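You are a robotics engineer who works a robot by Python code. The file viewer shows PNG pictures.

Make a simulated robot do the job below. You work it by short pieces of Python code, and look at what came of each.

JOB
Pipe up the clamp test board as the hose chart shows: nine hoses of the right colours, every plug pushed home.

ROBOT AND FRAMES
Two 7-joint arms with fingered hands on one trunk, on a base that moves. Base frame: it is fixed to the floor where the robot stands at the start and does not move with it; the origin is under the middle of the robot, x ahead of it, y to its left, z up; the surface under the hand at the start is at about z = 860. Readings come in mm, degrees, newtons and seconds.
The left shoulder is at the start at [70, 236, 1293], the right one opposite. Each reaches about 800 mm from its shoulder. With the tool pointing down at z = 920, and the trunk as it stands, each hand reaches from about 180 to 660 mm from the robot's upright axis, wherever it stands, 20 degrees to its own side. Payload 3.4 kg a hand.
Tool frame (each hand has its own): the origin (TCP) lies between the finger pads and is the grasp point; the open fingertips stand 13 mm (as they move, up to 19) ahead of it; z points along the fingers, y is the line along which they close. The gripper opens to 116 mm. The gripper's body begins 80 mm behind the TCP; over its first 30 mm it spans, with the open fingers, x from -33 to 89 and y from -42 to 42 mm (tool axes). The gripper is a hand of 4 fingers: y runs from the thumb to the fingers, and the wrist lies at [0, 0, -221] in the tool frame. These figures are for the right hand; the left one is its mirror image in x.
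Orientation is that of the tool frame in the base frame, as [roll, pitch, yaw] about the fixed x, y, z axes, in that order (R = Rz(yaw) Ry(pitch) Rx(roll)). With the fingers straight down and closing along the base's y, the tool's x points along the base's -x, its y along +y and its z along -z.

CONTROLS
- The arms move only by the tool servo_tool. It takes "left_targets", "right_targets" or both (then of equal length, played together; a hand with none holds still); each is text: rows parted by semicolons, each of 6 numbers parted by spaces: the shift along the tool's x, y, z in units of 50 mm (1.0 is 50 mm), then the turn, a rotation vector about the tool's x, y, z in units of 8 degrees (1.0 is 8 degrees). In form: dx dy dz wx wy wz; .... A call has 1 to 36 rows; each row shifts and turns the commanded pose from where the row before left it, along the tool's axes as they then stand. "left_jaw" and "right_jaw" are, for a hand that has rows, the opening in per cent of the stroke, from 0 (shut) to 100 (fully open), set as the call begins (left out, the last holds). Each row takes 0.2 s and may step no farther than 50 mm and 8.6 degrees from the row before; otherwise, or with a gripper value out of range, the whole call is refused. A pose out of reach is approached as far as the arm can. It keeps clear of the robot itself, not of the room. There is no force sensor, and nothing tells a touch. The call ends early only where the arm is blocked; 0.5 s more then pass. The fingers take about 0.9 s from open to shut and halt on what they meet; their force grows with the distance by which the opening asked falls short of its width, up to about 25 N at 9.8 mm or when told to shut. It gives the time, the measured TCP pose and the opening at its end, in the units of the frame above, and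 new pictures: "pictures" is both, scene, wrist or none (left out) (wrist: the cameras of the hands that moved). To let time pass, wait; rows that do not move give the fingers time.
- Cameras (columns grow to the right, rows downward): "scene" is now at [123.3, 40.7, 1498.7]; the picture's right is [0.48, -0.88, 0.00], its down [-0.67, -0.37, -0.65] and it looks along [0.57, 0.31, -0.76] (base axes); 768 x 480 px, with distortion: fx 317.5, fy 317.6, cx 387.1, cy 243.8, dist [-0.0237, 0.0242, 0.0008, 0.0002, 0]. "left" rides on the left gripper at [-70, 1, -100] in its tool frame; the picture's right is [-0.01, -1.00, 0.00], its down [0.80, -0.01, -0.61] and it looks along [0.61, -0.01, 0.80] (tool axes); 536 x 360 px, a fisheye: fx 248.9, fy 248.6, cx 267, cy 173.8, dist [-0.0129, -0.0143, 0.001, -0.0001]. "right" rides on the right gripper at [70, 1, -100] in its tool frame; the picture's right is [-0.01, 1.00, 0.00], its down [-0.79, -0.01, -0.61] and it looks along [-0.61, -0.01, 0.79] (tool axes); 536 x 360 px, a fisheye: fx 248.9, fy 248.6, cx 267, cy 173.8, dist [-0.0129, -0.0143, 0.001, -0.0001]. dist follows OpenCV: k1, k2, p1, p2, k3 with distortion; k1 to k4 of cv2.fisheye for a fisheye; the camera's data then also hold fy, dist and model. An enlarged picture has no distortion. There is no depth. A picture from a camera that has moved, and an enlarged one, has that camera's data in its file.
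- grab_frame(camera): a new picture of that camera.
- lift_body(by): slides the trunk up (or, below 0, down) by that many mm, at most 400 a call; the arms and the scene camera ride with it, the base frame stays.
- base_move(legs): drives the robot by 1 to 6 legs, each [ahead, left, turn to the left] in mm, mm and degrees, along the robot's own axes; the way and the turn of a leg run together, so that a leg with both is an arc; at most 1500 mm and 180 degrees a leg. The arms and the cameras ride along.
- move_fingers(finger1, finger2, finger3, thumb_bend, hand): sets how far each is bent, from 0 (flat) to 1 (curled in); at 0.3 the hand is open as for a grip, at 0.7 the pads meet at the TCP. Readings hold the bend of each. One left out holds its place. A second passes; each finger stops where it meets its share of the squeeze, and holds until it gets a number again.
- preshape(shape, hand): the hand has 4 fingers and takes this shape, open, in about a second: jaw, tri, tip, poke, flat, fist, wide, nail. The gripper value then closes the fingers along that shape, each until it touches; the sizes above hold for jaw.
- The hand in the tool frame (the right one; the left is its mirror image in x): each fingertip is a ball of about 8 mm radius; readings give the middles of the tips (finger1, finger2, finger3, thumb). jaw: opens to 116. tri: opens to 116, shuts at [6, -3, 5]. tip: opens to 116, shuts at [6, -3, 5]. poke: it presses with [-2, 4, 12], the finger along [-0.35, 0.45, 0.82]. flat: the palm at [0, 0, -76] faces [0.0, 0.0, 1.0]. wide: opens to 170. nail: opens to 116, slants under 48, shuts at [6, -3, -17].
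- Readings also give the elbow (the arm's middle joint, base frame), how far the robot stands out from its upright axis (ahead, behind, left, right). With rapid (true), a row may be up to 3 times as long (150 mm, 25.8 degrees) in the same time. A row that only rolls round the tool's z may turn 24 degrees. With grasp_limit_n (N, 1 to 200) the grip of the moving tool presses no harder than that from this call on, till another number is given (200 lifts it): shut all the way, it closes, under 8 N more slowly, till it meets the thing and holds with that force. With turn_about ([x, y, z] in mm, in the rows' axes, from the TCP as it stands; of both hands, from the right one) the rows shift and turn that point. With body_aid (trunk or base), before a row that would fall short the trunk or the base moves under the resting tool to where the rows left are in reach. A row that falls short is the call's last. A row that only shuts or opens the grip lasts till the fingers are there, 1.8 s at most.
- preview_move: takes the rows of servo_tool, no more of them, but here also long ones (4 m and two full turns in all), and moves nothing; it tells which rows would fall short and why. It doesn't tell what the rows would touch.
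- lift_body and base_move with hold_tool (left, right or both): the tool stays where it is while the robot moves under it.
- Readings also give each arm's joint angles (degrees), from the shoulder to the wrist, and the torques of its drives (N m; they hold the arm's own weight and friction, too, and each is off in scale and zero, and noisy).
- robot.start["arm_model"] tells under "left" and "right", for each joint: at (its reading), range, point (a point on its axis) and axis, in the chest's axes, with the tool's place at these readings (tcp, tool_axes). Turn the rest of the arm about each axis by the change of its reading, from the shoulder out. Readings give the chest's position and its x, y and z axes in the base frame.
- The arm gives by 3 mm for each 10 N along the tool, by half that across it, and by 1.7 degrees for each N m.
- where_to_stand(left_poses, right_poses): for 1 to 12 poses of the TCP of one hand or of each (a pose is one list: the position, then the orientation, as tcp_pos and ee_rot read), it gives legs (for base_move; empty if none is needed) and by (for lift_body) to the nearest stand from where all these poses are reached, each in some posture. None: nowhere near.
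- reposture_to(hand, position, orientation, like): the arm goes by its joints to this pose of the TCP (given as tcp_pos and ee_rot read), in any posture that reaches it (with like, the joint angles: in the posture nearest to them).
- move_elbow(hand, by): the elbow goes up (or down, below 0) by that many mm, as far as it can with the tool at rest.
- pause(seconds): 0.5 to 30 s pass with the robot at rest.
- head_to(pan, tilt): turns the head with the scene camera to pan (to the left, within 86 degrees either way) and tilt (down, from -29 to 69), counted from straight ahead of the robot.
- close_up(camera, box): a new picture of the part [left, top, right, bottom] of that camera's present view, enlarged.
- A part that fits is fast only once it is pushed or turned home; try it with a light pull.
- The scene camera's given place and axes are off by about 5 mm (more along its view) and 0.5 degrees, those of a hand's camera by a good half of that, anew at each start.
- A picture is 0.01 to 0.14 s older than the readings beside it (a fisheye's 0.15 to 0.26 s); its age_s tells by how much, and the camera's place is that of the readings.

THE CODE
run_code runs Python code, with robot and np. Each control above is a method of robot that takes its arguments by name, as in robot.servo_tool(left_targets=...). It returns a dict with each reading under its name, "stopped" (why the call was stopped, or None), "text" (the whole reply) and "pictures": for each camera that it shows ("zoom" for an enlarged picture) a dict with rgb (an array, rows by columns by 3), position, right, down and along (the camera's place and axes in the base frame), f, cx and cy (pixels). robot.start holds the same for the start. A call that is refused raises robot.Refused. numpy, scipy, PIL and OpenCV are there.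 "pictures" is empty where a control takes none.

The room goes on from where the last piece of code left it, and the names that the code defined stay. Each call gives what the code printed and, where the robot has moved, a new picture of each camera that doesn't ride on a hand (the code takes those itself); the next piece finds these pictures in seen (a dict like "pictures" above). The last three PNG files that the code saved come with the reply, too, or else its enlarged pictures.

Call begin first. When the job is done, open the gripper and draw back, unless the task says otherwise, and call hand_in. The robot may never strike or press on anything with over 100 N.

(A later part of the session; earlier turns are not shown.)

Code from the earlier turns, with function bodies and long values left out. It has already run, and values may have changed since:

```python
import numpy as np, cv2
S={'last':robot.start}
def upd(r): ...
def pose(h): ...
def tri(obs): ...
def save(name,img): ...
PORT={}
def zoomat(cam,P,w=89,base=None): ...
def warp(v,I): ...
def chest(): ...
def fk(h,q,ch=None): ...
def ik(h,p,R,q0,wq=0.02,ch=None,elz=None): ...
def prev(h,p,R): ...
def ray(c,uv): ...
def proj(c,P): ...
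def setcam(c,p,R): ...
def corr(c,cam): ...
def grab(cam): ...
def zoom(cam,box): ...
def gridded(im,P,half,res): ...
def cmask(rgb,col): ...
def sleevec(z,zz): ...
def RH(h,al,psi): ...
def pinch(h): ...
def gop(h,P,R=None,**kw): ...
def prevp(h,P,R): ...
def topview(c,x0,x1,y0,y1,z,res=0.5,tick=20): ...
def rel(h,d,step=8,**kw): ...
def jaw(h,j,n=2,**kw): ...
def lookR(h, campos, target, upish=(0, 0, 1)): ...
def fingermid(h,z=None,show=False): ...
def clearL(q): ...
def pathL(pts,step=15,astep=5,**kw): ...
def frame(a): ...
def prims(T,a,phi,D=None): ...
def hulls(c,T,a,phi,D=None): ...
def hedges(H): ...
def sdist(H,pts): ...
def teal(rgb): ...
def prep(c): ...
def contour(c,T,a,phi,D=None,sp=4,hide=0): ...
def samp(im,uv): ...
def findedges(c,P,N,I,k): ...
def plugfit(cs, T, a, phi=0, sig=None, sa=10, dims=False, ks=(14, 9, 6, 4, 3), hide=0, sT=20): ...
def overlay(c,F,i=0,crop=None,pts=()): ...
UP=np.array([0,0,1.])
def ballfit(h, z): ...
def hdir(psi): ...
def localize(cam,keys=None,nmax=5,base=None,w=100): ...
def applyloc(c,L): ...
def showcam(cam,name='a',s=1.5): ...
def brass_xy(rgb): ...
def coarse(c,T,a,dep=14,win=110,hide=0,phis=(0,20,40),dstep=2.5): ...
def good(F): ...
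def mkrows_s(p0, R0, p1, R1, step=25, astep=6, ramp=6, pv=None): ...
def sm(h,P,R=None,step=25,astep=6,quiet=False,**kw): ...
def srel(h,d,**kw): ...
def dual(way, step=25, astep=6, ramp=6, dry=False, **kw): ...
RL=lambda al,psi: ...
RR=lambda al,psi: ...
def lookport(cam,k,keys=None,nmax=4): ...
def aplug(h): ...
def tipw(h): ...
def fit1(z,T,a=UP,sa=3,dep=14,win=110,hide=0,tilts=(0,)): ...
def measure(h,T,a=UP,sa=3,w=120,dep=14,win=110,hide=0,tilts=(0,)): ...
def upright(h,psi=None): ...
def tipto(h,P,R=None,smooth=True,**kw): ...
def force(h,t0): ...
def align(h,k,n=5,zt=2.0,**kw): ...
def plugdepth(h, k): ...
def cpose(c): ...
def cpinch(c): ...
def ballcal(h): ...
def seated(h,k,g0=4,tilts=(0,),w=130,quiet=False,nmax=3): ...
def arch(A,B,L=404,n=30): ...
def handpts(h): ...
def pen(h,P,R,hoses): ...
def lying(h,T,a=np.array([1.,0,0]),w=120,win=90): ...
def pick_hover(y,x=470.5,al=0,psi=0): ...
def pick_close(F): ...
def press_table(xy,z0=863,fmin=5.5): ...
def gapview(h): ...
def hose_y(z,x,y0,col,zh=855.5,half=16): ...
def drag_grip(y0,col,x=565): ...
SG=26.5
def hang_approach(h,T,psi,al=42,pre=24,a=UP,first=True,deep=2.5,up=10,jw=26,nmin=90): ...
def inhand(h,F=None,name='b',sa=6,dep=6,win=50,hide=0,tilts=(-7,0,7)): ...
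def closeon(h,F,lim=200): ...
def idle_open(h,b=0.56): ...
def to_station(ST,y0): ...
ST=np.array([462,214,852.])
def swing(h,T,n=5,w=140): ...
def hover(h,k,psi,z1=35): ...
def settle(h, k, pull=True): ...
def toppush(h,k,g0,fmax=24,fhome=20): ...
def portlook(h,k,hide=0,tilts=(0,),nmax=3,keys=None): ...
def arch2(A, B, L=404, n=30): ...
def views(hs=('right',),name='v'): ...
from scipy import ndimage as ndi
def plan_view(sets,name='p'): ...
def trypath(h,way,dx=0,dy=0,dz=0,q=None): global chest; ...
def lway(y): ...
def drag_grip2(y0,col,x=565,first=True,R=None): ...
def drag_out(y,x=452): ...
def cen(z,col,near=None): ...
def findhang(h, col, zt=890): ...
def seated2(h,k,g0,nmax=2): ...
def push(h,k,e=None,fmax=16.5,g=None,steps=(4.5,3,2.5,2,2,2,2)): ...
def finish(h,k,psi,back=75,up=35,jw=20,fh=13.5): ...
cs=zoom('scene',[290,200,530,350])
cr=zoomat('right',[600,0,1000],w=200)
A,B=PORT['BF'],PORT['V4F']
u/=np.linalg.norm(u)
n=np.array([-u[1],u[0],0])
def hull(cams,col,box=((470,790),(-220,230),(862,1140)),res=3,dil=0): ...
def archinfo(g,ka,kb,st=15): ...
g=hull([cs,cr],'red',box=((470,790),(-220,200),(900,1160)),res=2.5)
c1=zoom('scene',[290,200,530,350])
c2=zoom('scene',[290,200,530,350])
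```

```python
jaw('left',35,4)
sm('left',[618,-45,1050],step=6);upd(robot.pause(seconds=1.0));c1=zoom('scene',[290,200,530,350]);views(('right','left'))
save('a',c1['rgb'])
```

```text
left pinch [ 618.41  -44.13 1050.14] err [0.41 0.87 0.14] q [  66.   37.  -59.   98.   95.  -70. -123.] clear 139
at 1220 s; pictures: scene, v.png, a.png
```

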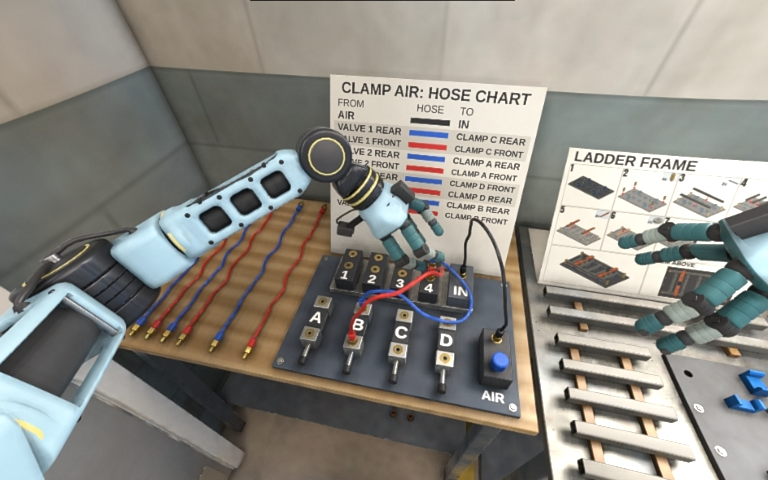

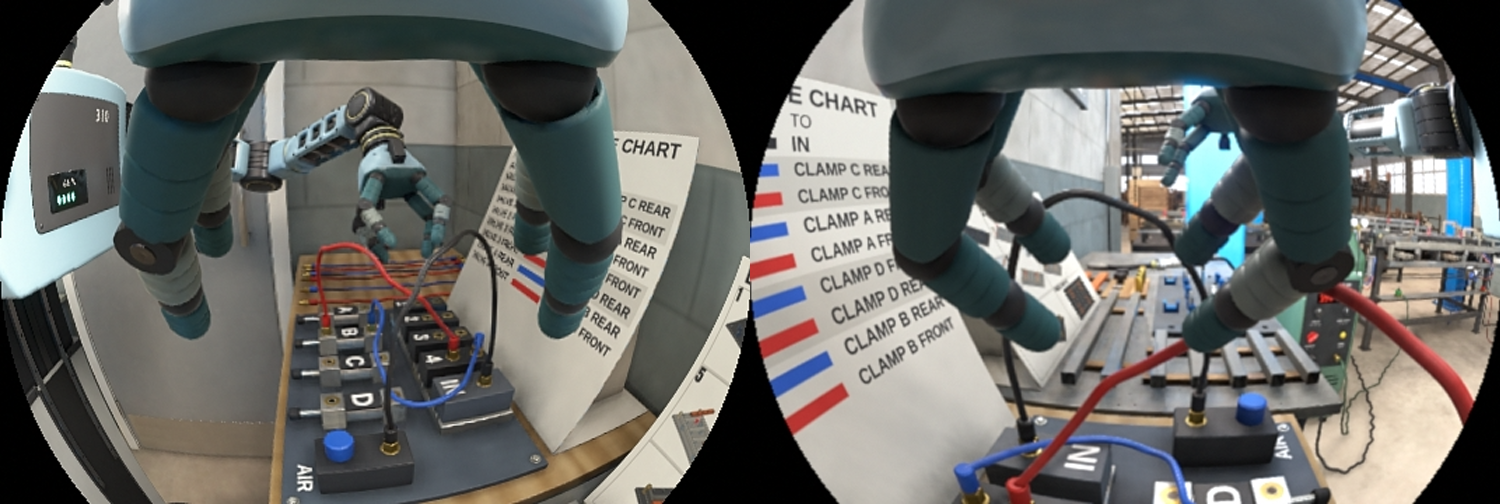

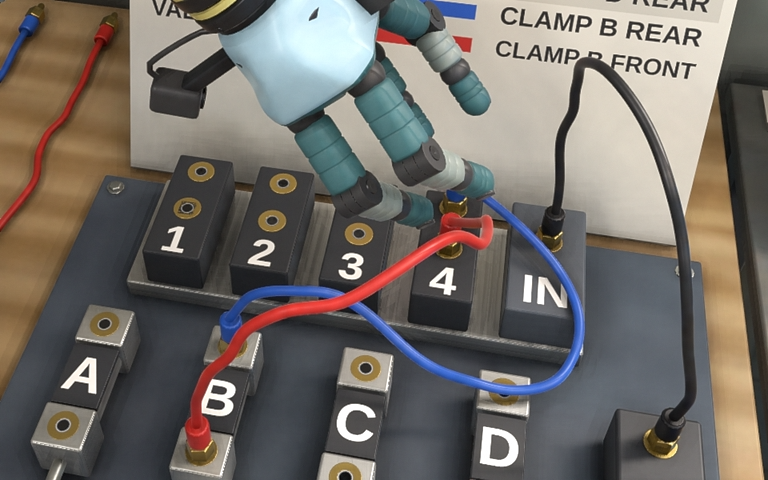

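```python
sm('left',[650,40,1120],RL(40,-75),step=15)
sm('left',[680,200,1080],RL(30,-40),step=20)
r=upd(robot.base_move(legs=[[-60,0,0]]));print(r['chest position'],pinch('left'),pinch('right'))
sm('right',[455,-200,1050],RR(38,55),step=20,right_jaw=26)
sm('right',[505,-125,975],RR(42,20),step=15);upd(robot.pause(seconds=0.6))
cs=zoom('scene',[290,200,530,350]);cr=grab('right');showcam('right','r');save('s',cs['rgb'])
```

```text
left pinch [ 648.01   40.73 1120.55] err [-1.99  0.73  0.55] q [  73.   44.  -53.   94.   98.  -80. -118.] clear 109
left pinch [ 682.5   199.32 1079.79] err [ 2.5  -0.68 -0.21] q [ 71.  59. -55.  94.  86. -78. -99.] clear 47
[56.9, -70.5, 1229.4] [ 624.    198.85 1079.81] [ 469.75 -329.5  1117.67]
right pinch [ 456.53 -199.12 1050.99] err [1.53 0.88 0.99] q [ 76.  74. -74. 139. -97.  57. 101.] 
right pinch [ 504.87 -124.82  975.8 ] err [-0.13  0.18  0.8 ] q [  68.   43.  -85.  131. -147.   77.  160.]
at 1235 s; pictures: scene, r.png, s.png
```

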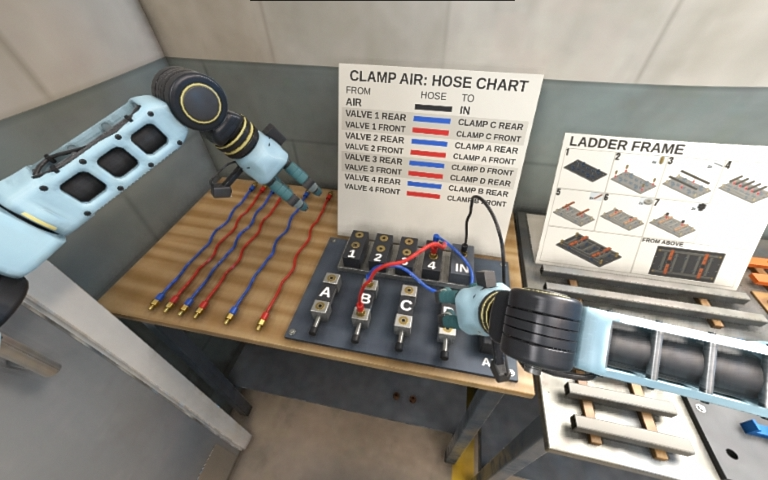

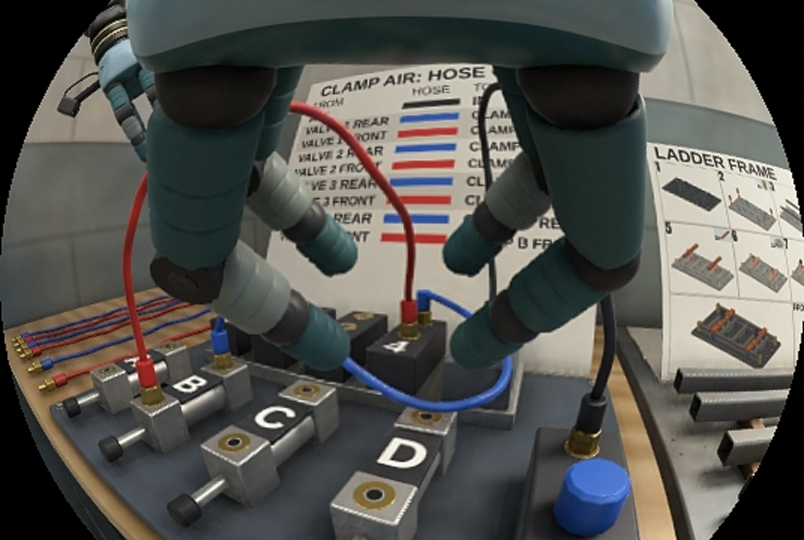

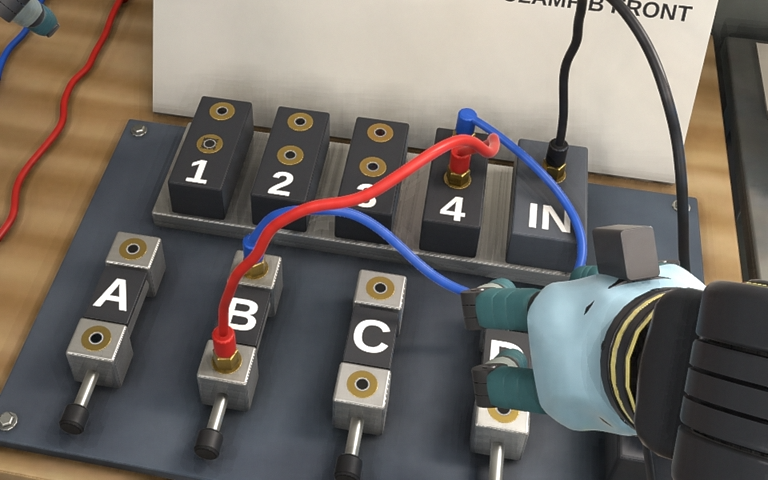

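```python
cs0=zoom('scene',[290,200,530,350]);zr=zoomat('right',[590,-100,910],w=170)
old=globals().get('c1')
g=hull([old,zr],'blue',box=((540,660),(-170,-40),(885,960)),res=1.5)
for y in range(-160,-45,10):
    k=g[abs(g[:,1]-y)<1.6]
    if len(k): print(y,k.mean(0).round(),np.ptp(k,axis=0))
cp,cR=chest();trypath('right',[([555,-105,910],RR(44,12)),([622,-105,910],RR(44,12)),([622,-105,890],RR(44,12))])
```

```text
-150 [ 629. -150.  910.] [58.5  1.5 36. ]
-140 [ 597. -140.  907.] [21.   3.  16.5]
-130 [ 590. -130.  906.] [16.5  1.5 15. ]
-120 [ 587. -120.  905.] [15.   1.5 15. ]
-110 [ 585. -110.  906.] [16.5  3.  16.5]
-100 [ 584. -100.  907.] [19.5  1.5 21. ]
-90 [583. -90. 911.] [24.   1.5 25.5]
-80 [581. -80. 917.] [25.5  3.  28.5]
-70 [580. -70. 923.] [25.5  1.5 28.5]
-60 [588. -60. 920.] [15.   1.5 15. ]
-50 [601. -50. 914.] [10.5  3.   9. ]
   [ 555 -105  910] [  63.   32.  -89.  113. -159.   73.  167.] 0.0  [ 342. -429. 1114.]
   [ 622 -105  910] [  66.   28.  -87.   98. -153.   65.  160.] 0.0  [ 355. -409. 1122.]
   [ 622 -105  890] [  64.   27.  -88.   96. -156.   63.  161.] 0.0  [ 353. -406. 1114.]
at 1235 s; pictures: 2567_zoom.png, 2569_zoom.png
```

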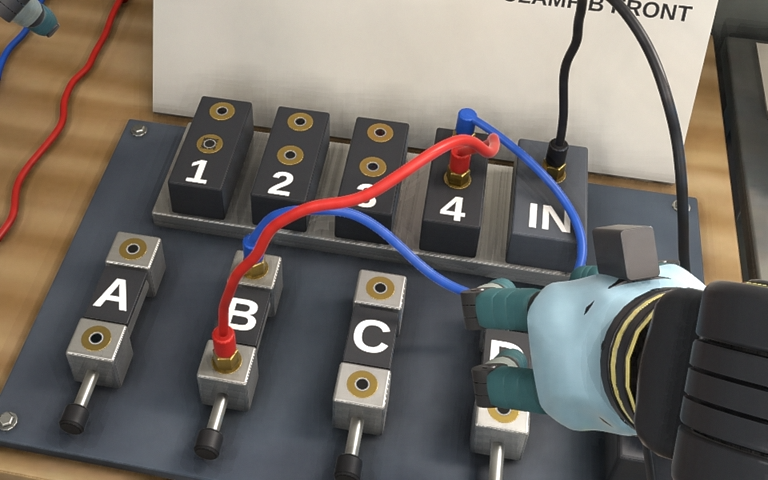

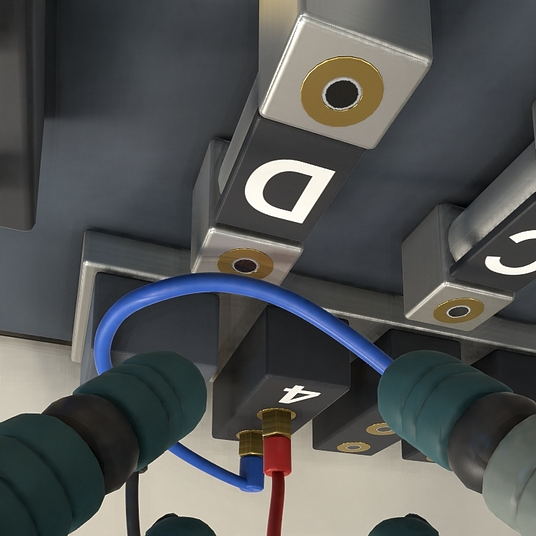

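```python
sm('right',[550,-105,935],RR(44,12),step=10,right_jaw=3)
sm('right',[560,-105,909],step=6);upd(robot.pause(seconds=0.5))
L=localize('right',nmax=3);print('true pinch',pinch('right')+L['dp'],L['keys'])
sm('right',[590,-105,908-L['dp'][2]],step=4);upd(robot.pause(seconds=0.5));z1=zoomat('right',[600,-105,905],w=220)
sm('right',[617,-105,906-L['dp'][2]],step=4);upd(robot.pause(seconds=0.5));z2=zoomat('right',[620,-105,905],w=220)
save('a',np.hstack([z1['rgb'][::-1,::-1],z2['rgb'][::-1,::-1]]));save('s',zoom('scene',[290,200,530,350])['rgb'])
```

```text
right pinch [ 547.12 -104.14  932.82] err [-2.88  0.86 -2.18] q [  64.   34.  -88.  117. -158.   76.  167.] 
right pinch [ 562.32 -105.64  911.02] err [ 2.32 -0.64  2.02] q [  62.   33.  -88.  112. -160.   72.  167.] 
true pinch [ 563.78 -105.91  912.21] ['DF', 'CF', 'CR']
right pinch [ 589.52 -104.94  905.72] err [-0.48  0.06 -1.49] q [  62.   31.  -87.  106. -158.   68.  164.] 
right pinch [ 617.5  -106.46  904.53] err [ 0.5  -1.46 -0.67] q [  64.   29.  -87.  100. -156.   64.  161.]
at 1248 s; pictures: scene, a.png, s.png
```

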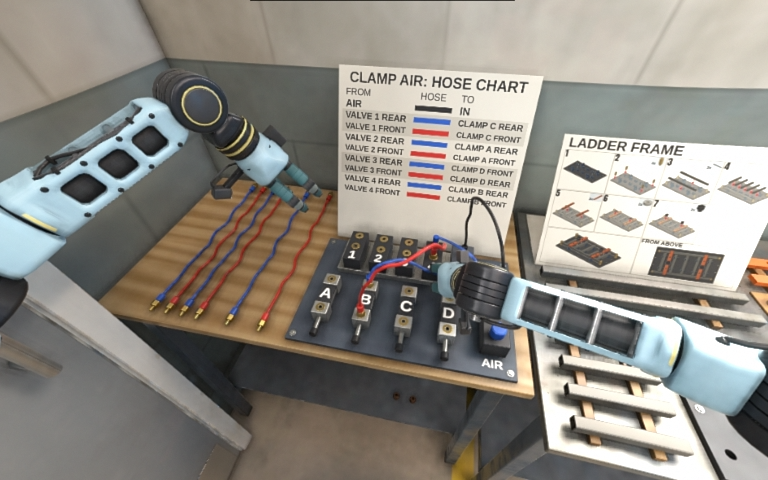

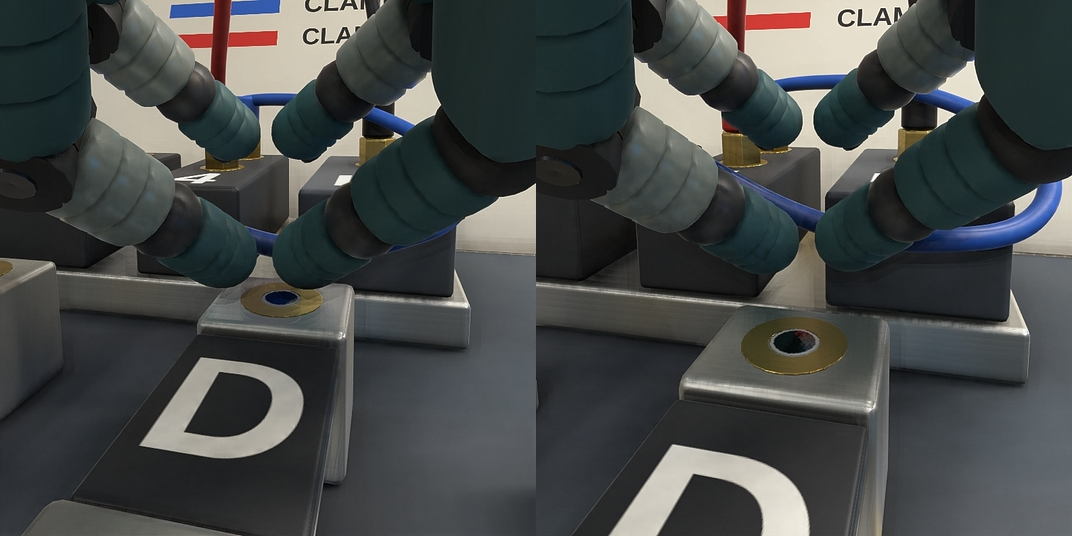

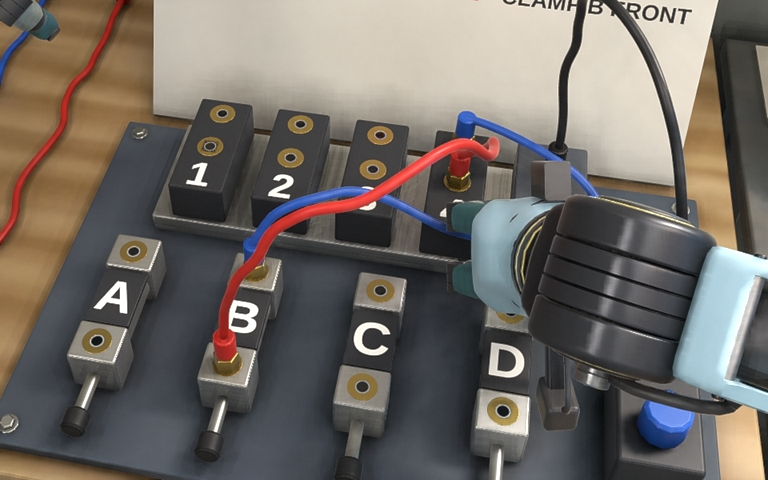

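```python
upd(robot.pause(seconds=1.5))
sm('right',[575,-110,918],step=6)
sm('right',[505,-125,975],RR(42,20),step=12,right_jaw=26);upd(robot.pause(seconds=1.0))
showcam('right','r');save('s',zoom('scene',[290,200,530,350])['rgb'])
```

```text
right pinch [ 573.7  -110.06  917.53] err [-1.3  -0.06 -0.47] q [  64.   33.  -88.  111. -157.   71.  165.] 
right pinch [ 505.76 -124.7   975.51] err [0.76 0.3  0.51] q [  68.   43.  -85.  131. -148.   76.  160.]
at 1256 s; pictures: scene, r.png, s.png
```

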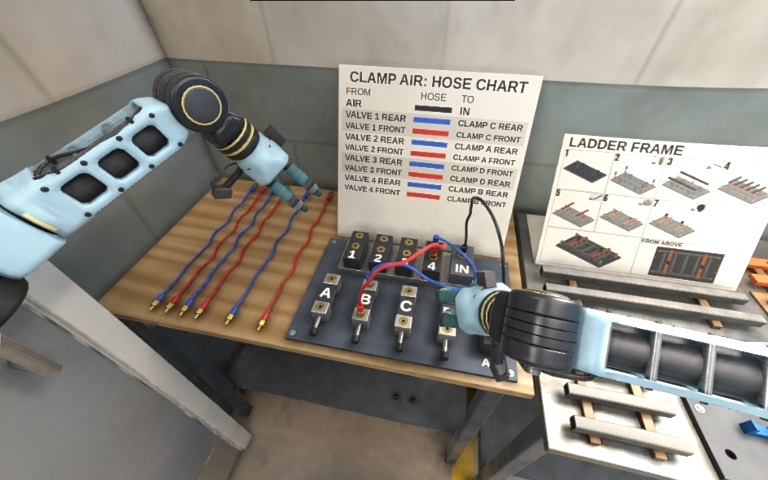

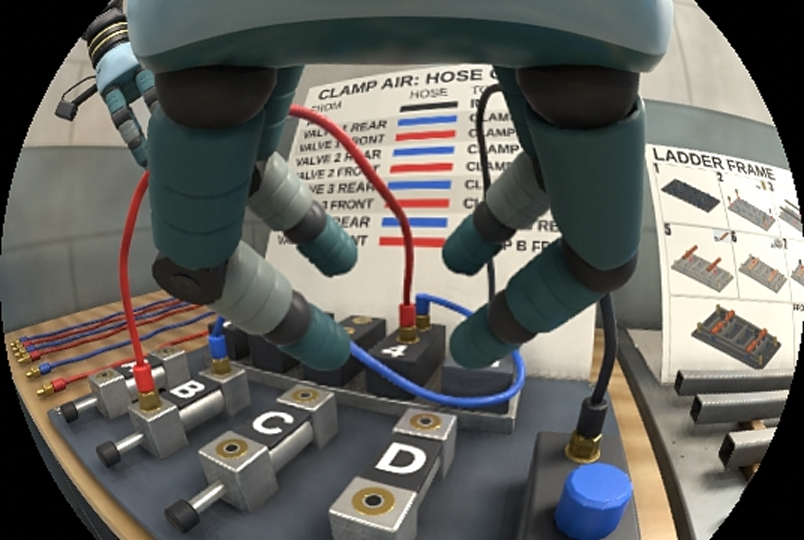

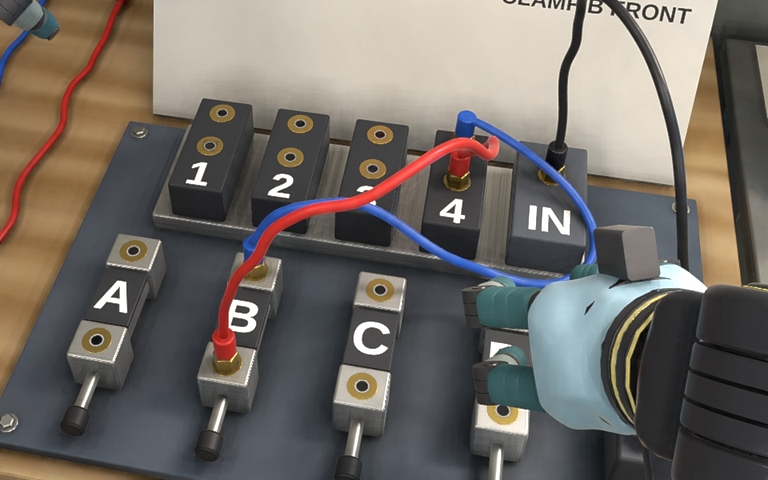

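```python
sm('right',[470,-200,1060],RR(38,55),step=20)
r=upd(robot.base_move(legs=[[-36,0,0]]));print(r['chest position'],pinch('left'),pinch('right'))
sm('left',[577,267,960],RL(20,0),step=20,left_jaw=15)
y,w=drag_grip2(267,'red')
```

```text
right pinch [ 469.44 -198.93 1061.8 ] err [-0.56  1.07  1.8 ] q [ 78.  72. -73. 136. -94.  59.  99.] 
[20.9, -67.7, 1229.0] [ 589.07  199.45 1078.33] [ 435.24 -198.83 1061.7 ]
left pinch [575.25 267.11 961.11] err [-1.75  0.11  1.11] q [ 64.  60. -65.  93.  68. -76. -59.] clear 64
left pinch [576.97 266.64 890.45] err [-0.03 -0.36  0.45] q [ 59.  58. -70.  89.  64. -66. -58.] clear 67
hose y 268.25
  z 860.3 [-0.4   0.2   7.85]
[[-18.5, 13.7, 3.9], [18.5, 12.6, 5.0], [18.6, -12.7, 5.7], [-18.8, -13.6, 4.1]]
[[-18.4, 10.2, 5.8], [18.6, 4.6, 6.3], [18.9, -5.5, 7.1], [-18.6, -3.5, 5.8]]
gap 14.899999999999999 [565.25 270.22 862.58]
at 1275 s; pictures: scene, a.png
```

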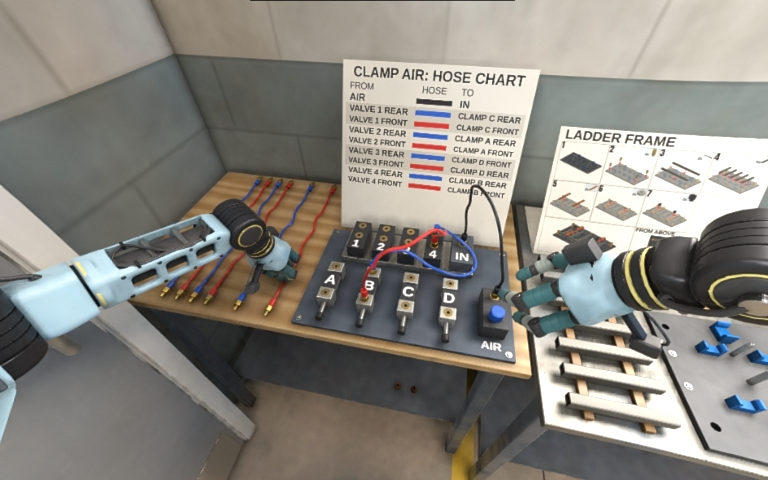

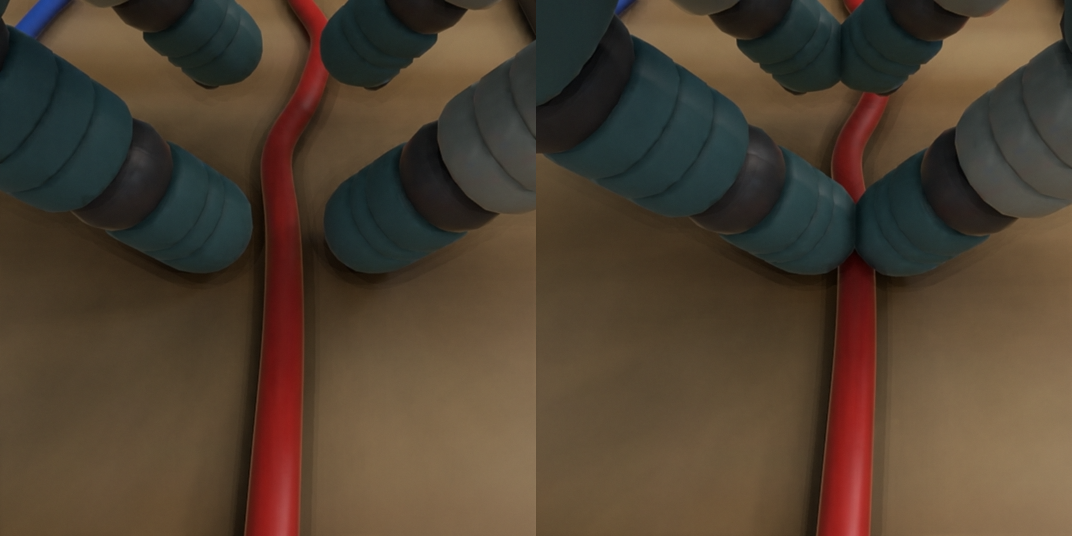

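```python
def drag_out(y,col,x=449):
    sm('left',[x,y,864],step=8);rel('left',[0,0,-2],step=2);jaw('left',20,5);srel('left',[0,0,36],step=10)
    sm('left',[388,y,885],RL(32,-5),step=12,left_jaw=26);upd(robot.pause(seconds=1.0))
    z,F=measure('left',np.array([394,y-2,793.]),UP,w=150,dep=25,win=170);print(F['T'],F['a'],F['cost'],F['ne']);save('a',overlay(z,F));return F
F=drag_out(269,'red')
```

```text
left pinch [449.07 267.88 864.63] err [ 0.07 -1.12  0.63] q [ 46.  80. -71. 118.  56. -57. -43.] clear 67
left pinch [449.17 268.18 899.13] err [-0.9  0.6  0.3] q [ 49.  82. -68. 121.  61. -61. -45.] clear 64
left pinch [387.14 268.68 883.87] err [-0.86 -0.32 -1.13] q [ 40.  99. -77. 137.  34. -40. -28.] clear 57
[386.34 261.25 796.1 ] [0.05 0.02 1.  ] 0.6413305528067368 88
at 1288 s; pictures: scene, a.png
```

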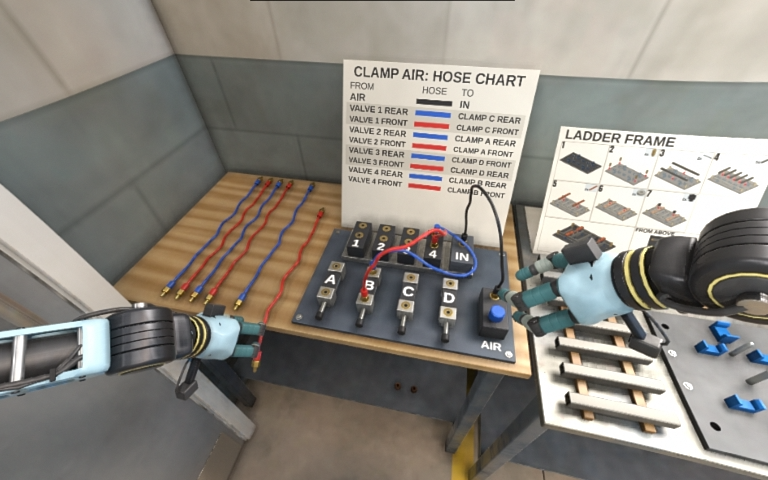

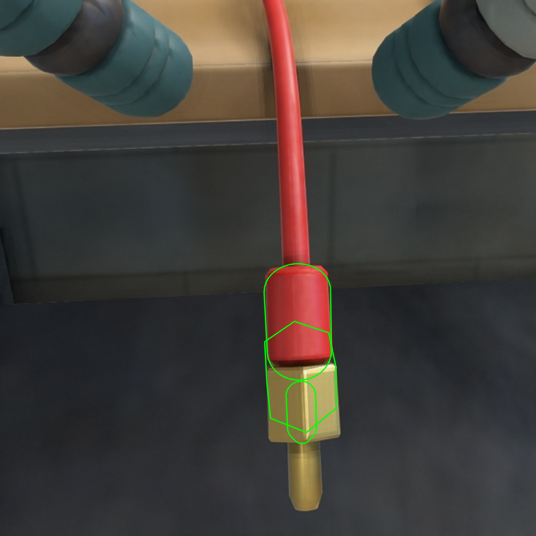

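```python
upd(robot.pause(seconds=1.5))
zs=zoom('scene',[257-48,360-30,257+48,360+30]);zl=zoomat('left',[380,262,815],w=150)
best=None
for t in (30,45,60):
    a=np.array([np.sin(np.radians(t)),0.05,np.cos(np.radians(t))])
    F=fit1(zl,np.array([386,262,825.])-a*30,a,sa=8,dep=20,win=170);print(t,F['T'],F['a'],'%.2f'%F['cost'],F['ne'])
    if best is None or F['sc']>best['sc']: best=F
F=plugfit([zl,zs],best['T'],best['a'],phi=best['phi'],sig=[0.01,3],sa=10);print(F['T'],F['a'],F['cost'],F['ne'],F['off'])
save('a',overlay(zl,best));save('b',zs['rgb'])
```

```text
30 [372.82 261.66 799.48] [0.56 0.   0.83] 0.26 128
45 [368.47 262.09 803.36] [ 0.72 -0.01  0.69] 0.16 142
60 [363.41 262.65 812.58] [ 0.96 -0.04  0.29] 0.39 141
[366.71 262.19 805.04] [ 0.78 -0.01  0.62] 0.27775625257951553 260 [[-0.    0.   -0.  ]
 [ 1.25 -3.31  2.58]]
at 1290 s; pictures: scene, a.png, b.png
```

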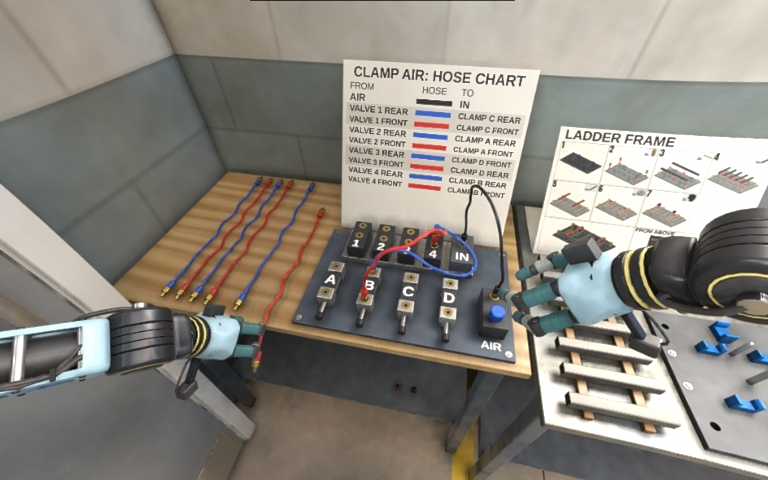

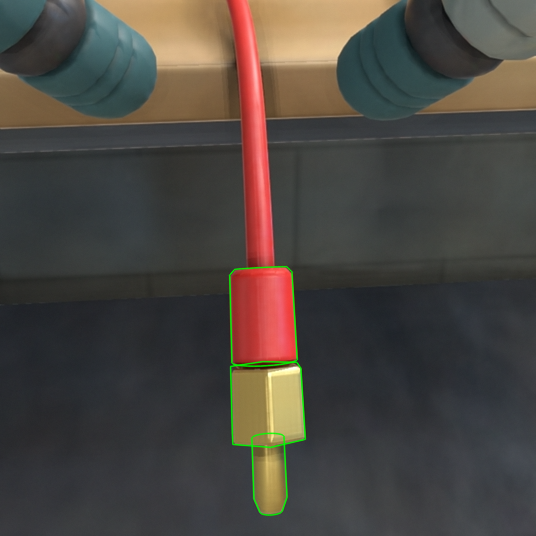

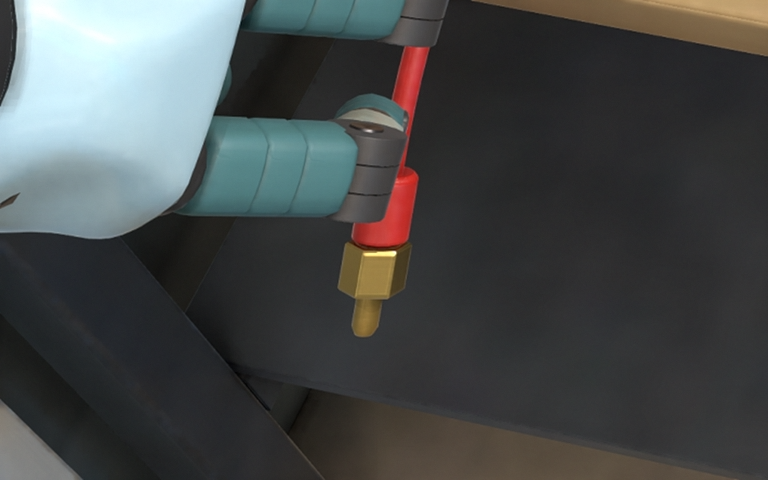

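```python
def approach(h,T,a,psi,ang=41,pre=24,first=True,deep=2.5,up=10,jw=26,nmin=90,cmax=0.55,tilts=(-6,0,6)):
    tilt=np.degrees(np.arctan2(a@hdir(psi),a[2]));R=RH(h,ang-tilt,psi);lat=hdir(psi+90);ims=[]
    ax=lambda a:(np.cross(lat,a)/np.linalg.norm(np.cross(lat,a)),a)
    d,u=ax(a)
    if first:
        r=sm(h,T+a*SG-pre*d+up*u,R,step=12,quiet=True,**{h+'_jaw':jw});upd(robot.pause(seconds=0.6))
        z,F=measure(h,T,a,w=110,sa=5,dep=10,tilts=tilts);print('pre',F['T'],F['a'],'cost %.2f'%F['cost'],F['ne'])
        ims=[overlay(z,F,crop=(300,460))]
        if F['cost']>cmax or F['ne']<nmin: save('a',np.hstack(ims));return None,F
        T,a=F['T'],F['a'];d,u=ax(a);rel(h,T+a*SG+deep*d-cpinch(z),step=6)
    res=False
    for it in range(4):
        upd(robot.pause(seconds=0.6))
        z,F=measure(h,T,a,sa=5,dep=6,win=70,tilts=tilts);T,a=F['T'],F['a'];d,u=ax(a);e=T+a*SG-cpinch(z);e3=np.array([e@d,e@lat,e@u])
        print('ahead,left,up',e3,'cost %.2f'%F['cost'],F['ne'],a)
        if F['cost']>cmax or F['ne']<nmin: break
        if abs(e3[0]+deep)<1.3 and abs(e3[1])<1.6 and abs(e3[2])<2.0: res=True;break
        rel(h,(e+deep*d)*0.85)
    ims.append(overlay(z,F,crop=(400,460),pts=[cpinch(z)]));save('a',np.hstack(ims));return res,F
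sm('left',[378,264,875],RL(8,0),step=10)
ok,F=approach('left',best['T'],best['a'],0,ang=52);print(ok,np.round(S['last']['left_joint angles']))
```

```text
left pinch [377.76 265.05 874.51] err [-0.24  1.05 -0.49] q [ 44.  85. -68. 126.  66. -67. -45.] clear 62
pre [369.   263.24 803.66] [ 0.73 -0.02  0.68] cost 0.22 182
ahead,left,up [-1.25  0.63  0.71] cost 0.25 209 [ 0.73 -0.02  0.68]
True [ 44.  77. -74. 115.  63. -64. -47.]
at 1298 s; pictures: scene, a.png
```

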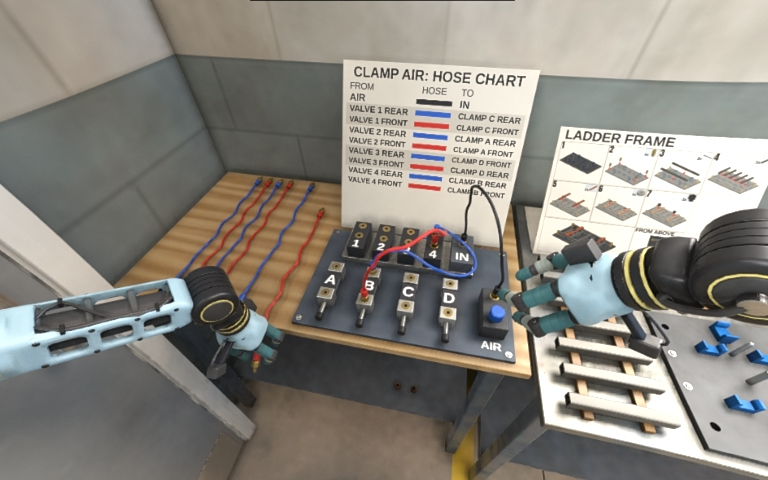

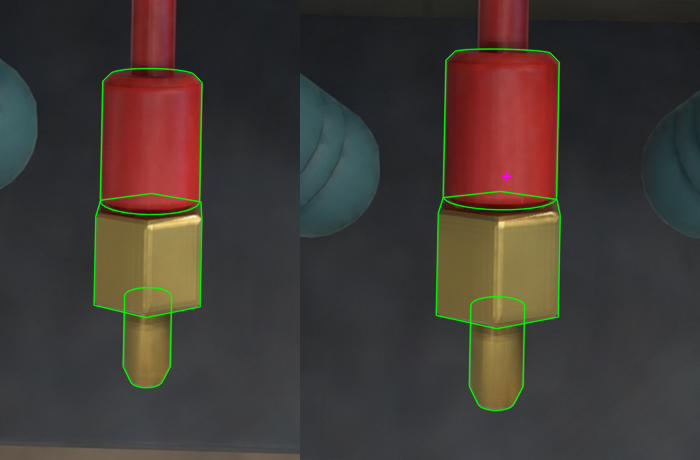

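```python
F=closeon('left',F)
dual([([395,263,880],RL(8,0),None,None),([480,262,1000],RL(15,-10),None,None)],step=12)
upd(robot.pause(seconds=0.5));z,F=inhand('left',tilts=(-14,-7,0,7,14));showcam('left','l')
```

```text
4.9 [[-18.7, 11.5, 5.3], [18.8, 5.1, 2.9], [18.9, -4.5, 2.9], [-19.0, -9.9, 3.3]]
left in hand: angle 53.2 side 1.2 s 25.6 out 0.3 lat 1.2 cost 0.21 155
max span 524 rows 23
L [480.77 264.33 999.11] [ 0.77  2.33 -0.89] [ 61.  75. -58. 113.  78. -83. -64.] clear 74 
R [ 433.84 -198.83 1062.3 ] [ 0.1 -0.1  0. ] [ 78.  72. -73. 136. -94.  59.  99.]
left in hand: angle 55.0 side 1.1 s 25.7 out 1.3 lat 0.9 cost 0.06 147
at 1307 s; pictures: scene, b.png, l.png
```

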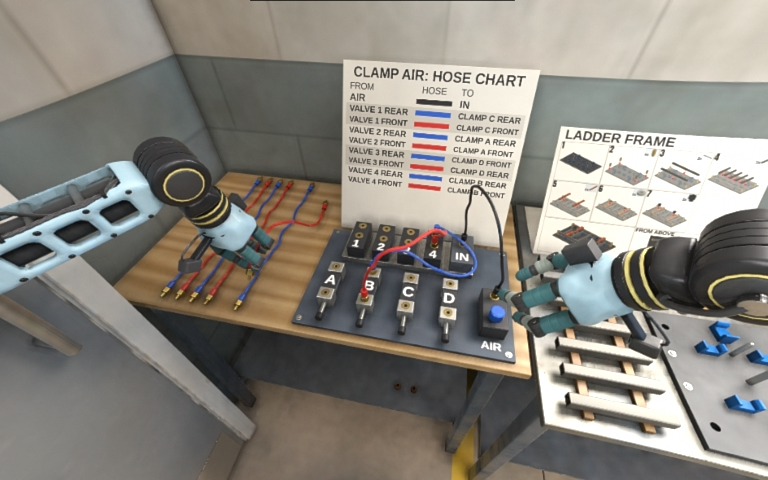

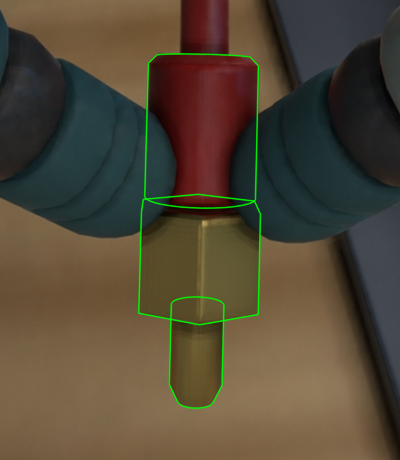

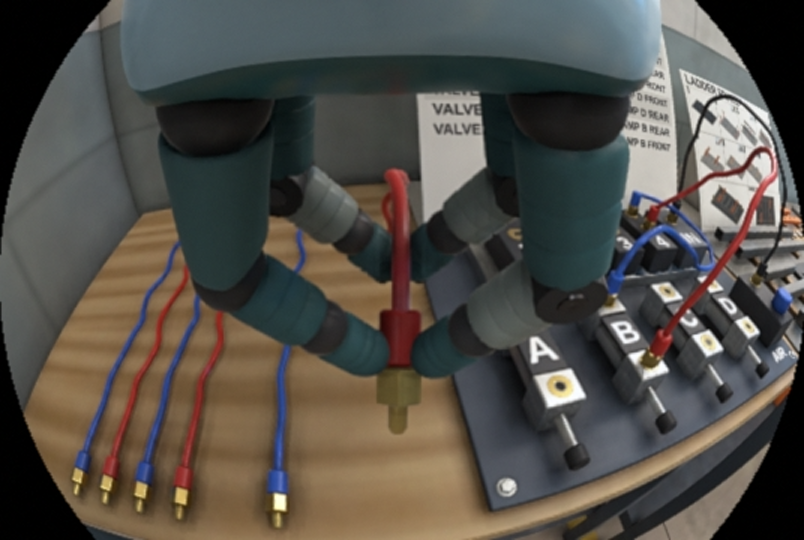

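```python
cp,cR=chest()
way=[([540,262,1130],RL(20,-20)),([520,258,1255],RL(28,-25)),([425,245,1265],RL(28,-25))]
trypath('left',way)
dual([(P,R,None,None) for P,R in way[:2]],step=12);upd(robot.pause(seconds=0.5));showcam('left','l');showcam('right','r')
```

```text
[ 540  262 1130] [ 78.  62. -53.  96.  83. -97. -80.] 0.0 58 [ 234.  396. 1215.]
   [ 520  258 1255] [  91.   60.  -46.   92.   89. -106.  -83.] 0.0 59 [ 241.  391. 1251.]
   [ 425  245 1265] [  90.   73.  -41.  112.  102. -108.  -72.] 0.0 74 [ 185.  420. 1252.]
max span 503 rows 28
L [ 520.52  257.96 1254.7 ] [ 0.52 -0.04 -0.3 ] [  91.   60.  -46.   93.   89. -106.  -82.] clear 59 
R [ 433.74 -198.73 1062.3 ] [-0.1  0.1  0. ] [ 78.  72. -73. 136. -94.  59.  99.]
at 1315 s; pictures: scene, l.png, r.png
```

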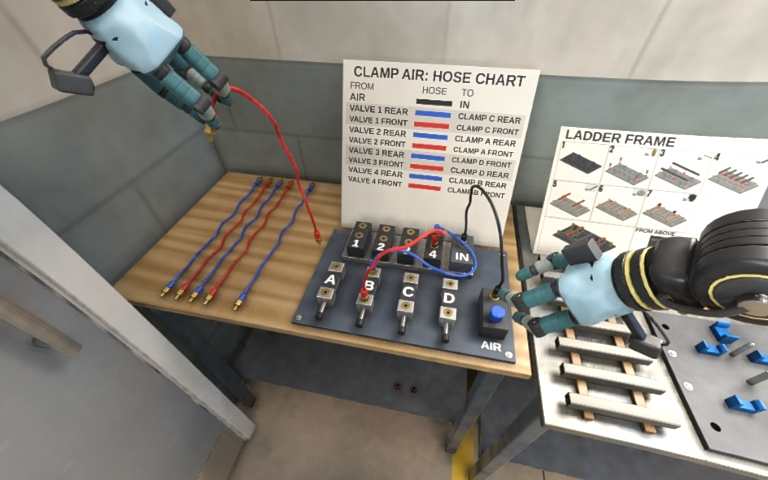

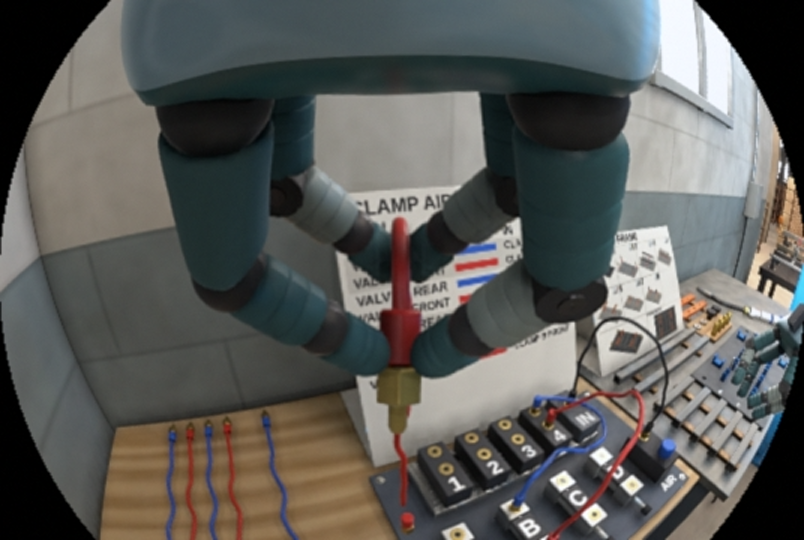

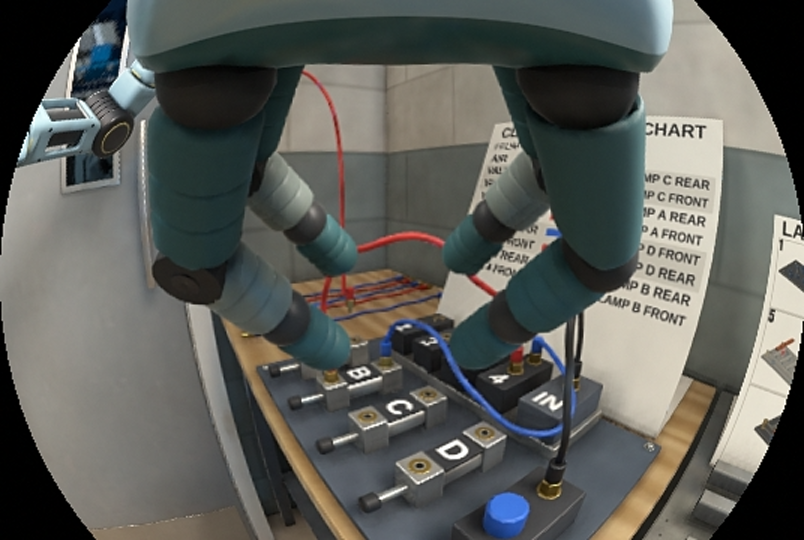

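```python
cs=grab('scene');cl=grab('left');cr=grab('right')
X,res=tri([(cs,[317,234]),(cl,[535-408/1.5,359-520/1.5]),(cr,[535-348/1.5,359-294/1.5])]);print(X,res)
z,F=inhand('left',name=None,tilts=(-14,-7,0,7,14))
d=np.array([480,212,930])-X;print(d,pinch('left')+d)
trypath('left',[(pinch('left')+d,pose('left')[1])])
```

```text
[620.1  196.58 948.13] [12.976936674012736, 7.4382401621113505, 5.793384970797584]
left in hand: angle 54.8 side 1.3 s 25.7 out 1.2 lat 1.1 cost 0.10 145
[-140.1    15.42  -18.13] [ 380.52  273.37 1236.57]
   [ 381.  273. 1237.] [  92.   91.  -47.  121.  111. -100.  -78.] 0.0 58 [ 101.  438. 1250.]
at 1321 s; pictures: 2680_zoom.png
```

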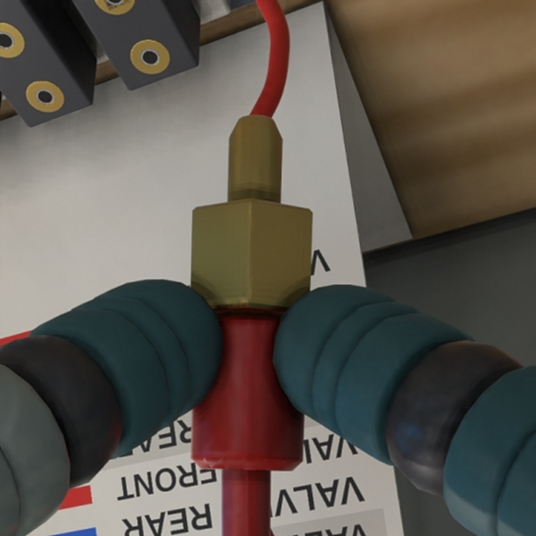

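```python
sm('left',[388,270,1238],step=6)
sm('right',[440,-100,1060],RR(38,48),step=25,right_jaw=30)
sm('right',ST+[0,0,85]-62*hdir(48),RR(38,48),step=20);upd(robot.pause(seconds=2.0))
T=findhang('right','red')
m,amp=swing('right',T);print(m,amp);showcam('right','r')
```

```text
left pinch [ 386.8   271.7  1237.55] err [-1.2   1.7  -0.45] q [  82.   90.  -37.  121.  110. -100.  -78.] clear 58
right pinch [ 440.84 -100.87 1058.96] err [ 0.84 -0.87 -1.04] q [  80.   48.  -76.  132. -113.   68.  128.] 
right pinch [421.13 169.61 936.02] err [ 0.62  1.69 -0.98] q [  71.  -10.  -93.   85. -140.   64.  145.] 
guess [487.23 220.88 920.93] 22.80350850198276
  1339.7 [490.43 224.43 887.5 ] 0.05 93
  1340.4 [490.43 224.5  887.41] 0.06 94
  1341.5 [490.33 224.46 887.39] 0.06 94
  1342.0 [490.36 224.5  887.37] 0.07 94
  1342.9 [490.41 224.59 887.3 ] 0.06 94
[490.38 224.51 887.4 ] [0.05 0.08 0.1 ]
at 1343 s; pictures: scene, r.png
```

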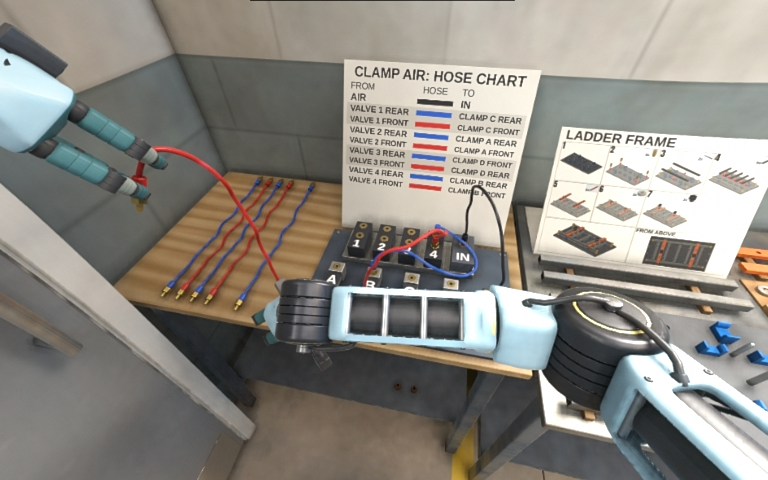

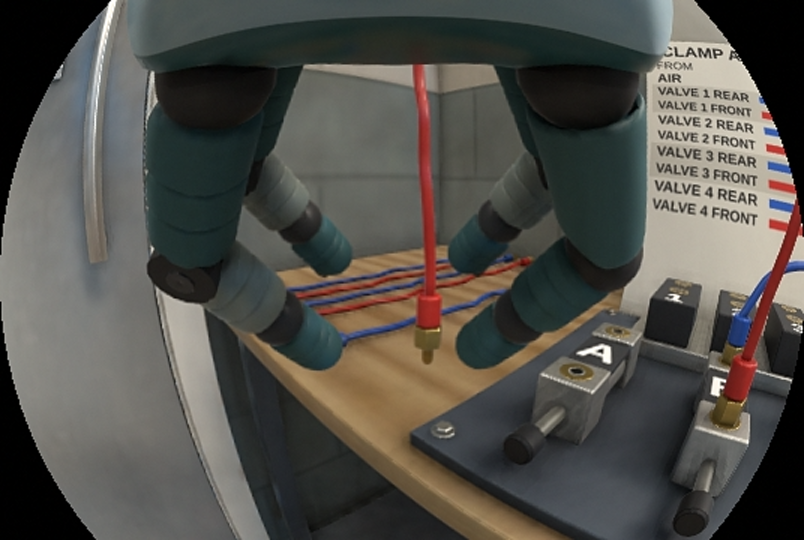

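```python
srel('left',[-6,-22,6],step=2);upd(robot.pause(seconds=3.0))
m,amp=swing('right',m+[-6,-22,6],n=4);print(m,amp)
if amp.max()<2.5:
    ok,F=hang_approach('right',m,48,al=40);print(ok,np.round(S['last']['right_joint angles']))
```

```text
left pinch [ 381.3   248.9  1242.65] err [ 1.  -1.2 -0.7] q [  84.   86.  -35.  123.  110. -103.  -71.] clear 57
  1350.7 [484.19 201.6  893.73] 0.06 81
  1351.4 [484.25 201.69 893.67] 0.04 81
  1352.5 [484.27 201.69 893.64] 0.05 80
  1353.0 [484.19 201.64 893.67] 0.03 81
[484.23 201.65 893.68] [0.04 0.04 0.05]
pre [484.52 201.13 892.6 ] [-0.   -0.02  1.  ] cost 0.10 180
ahead,left,up [-1.8  -0.   -0.01] cost 0.12 203 [-0.   -0.02  1.  ]
True [  69.  -19.  -92.   61. -136.   53.  133.]
at 1358 s; pictures: scene, a.png
```

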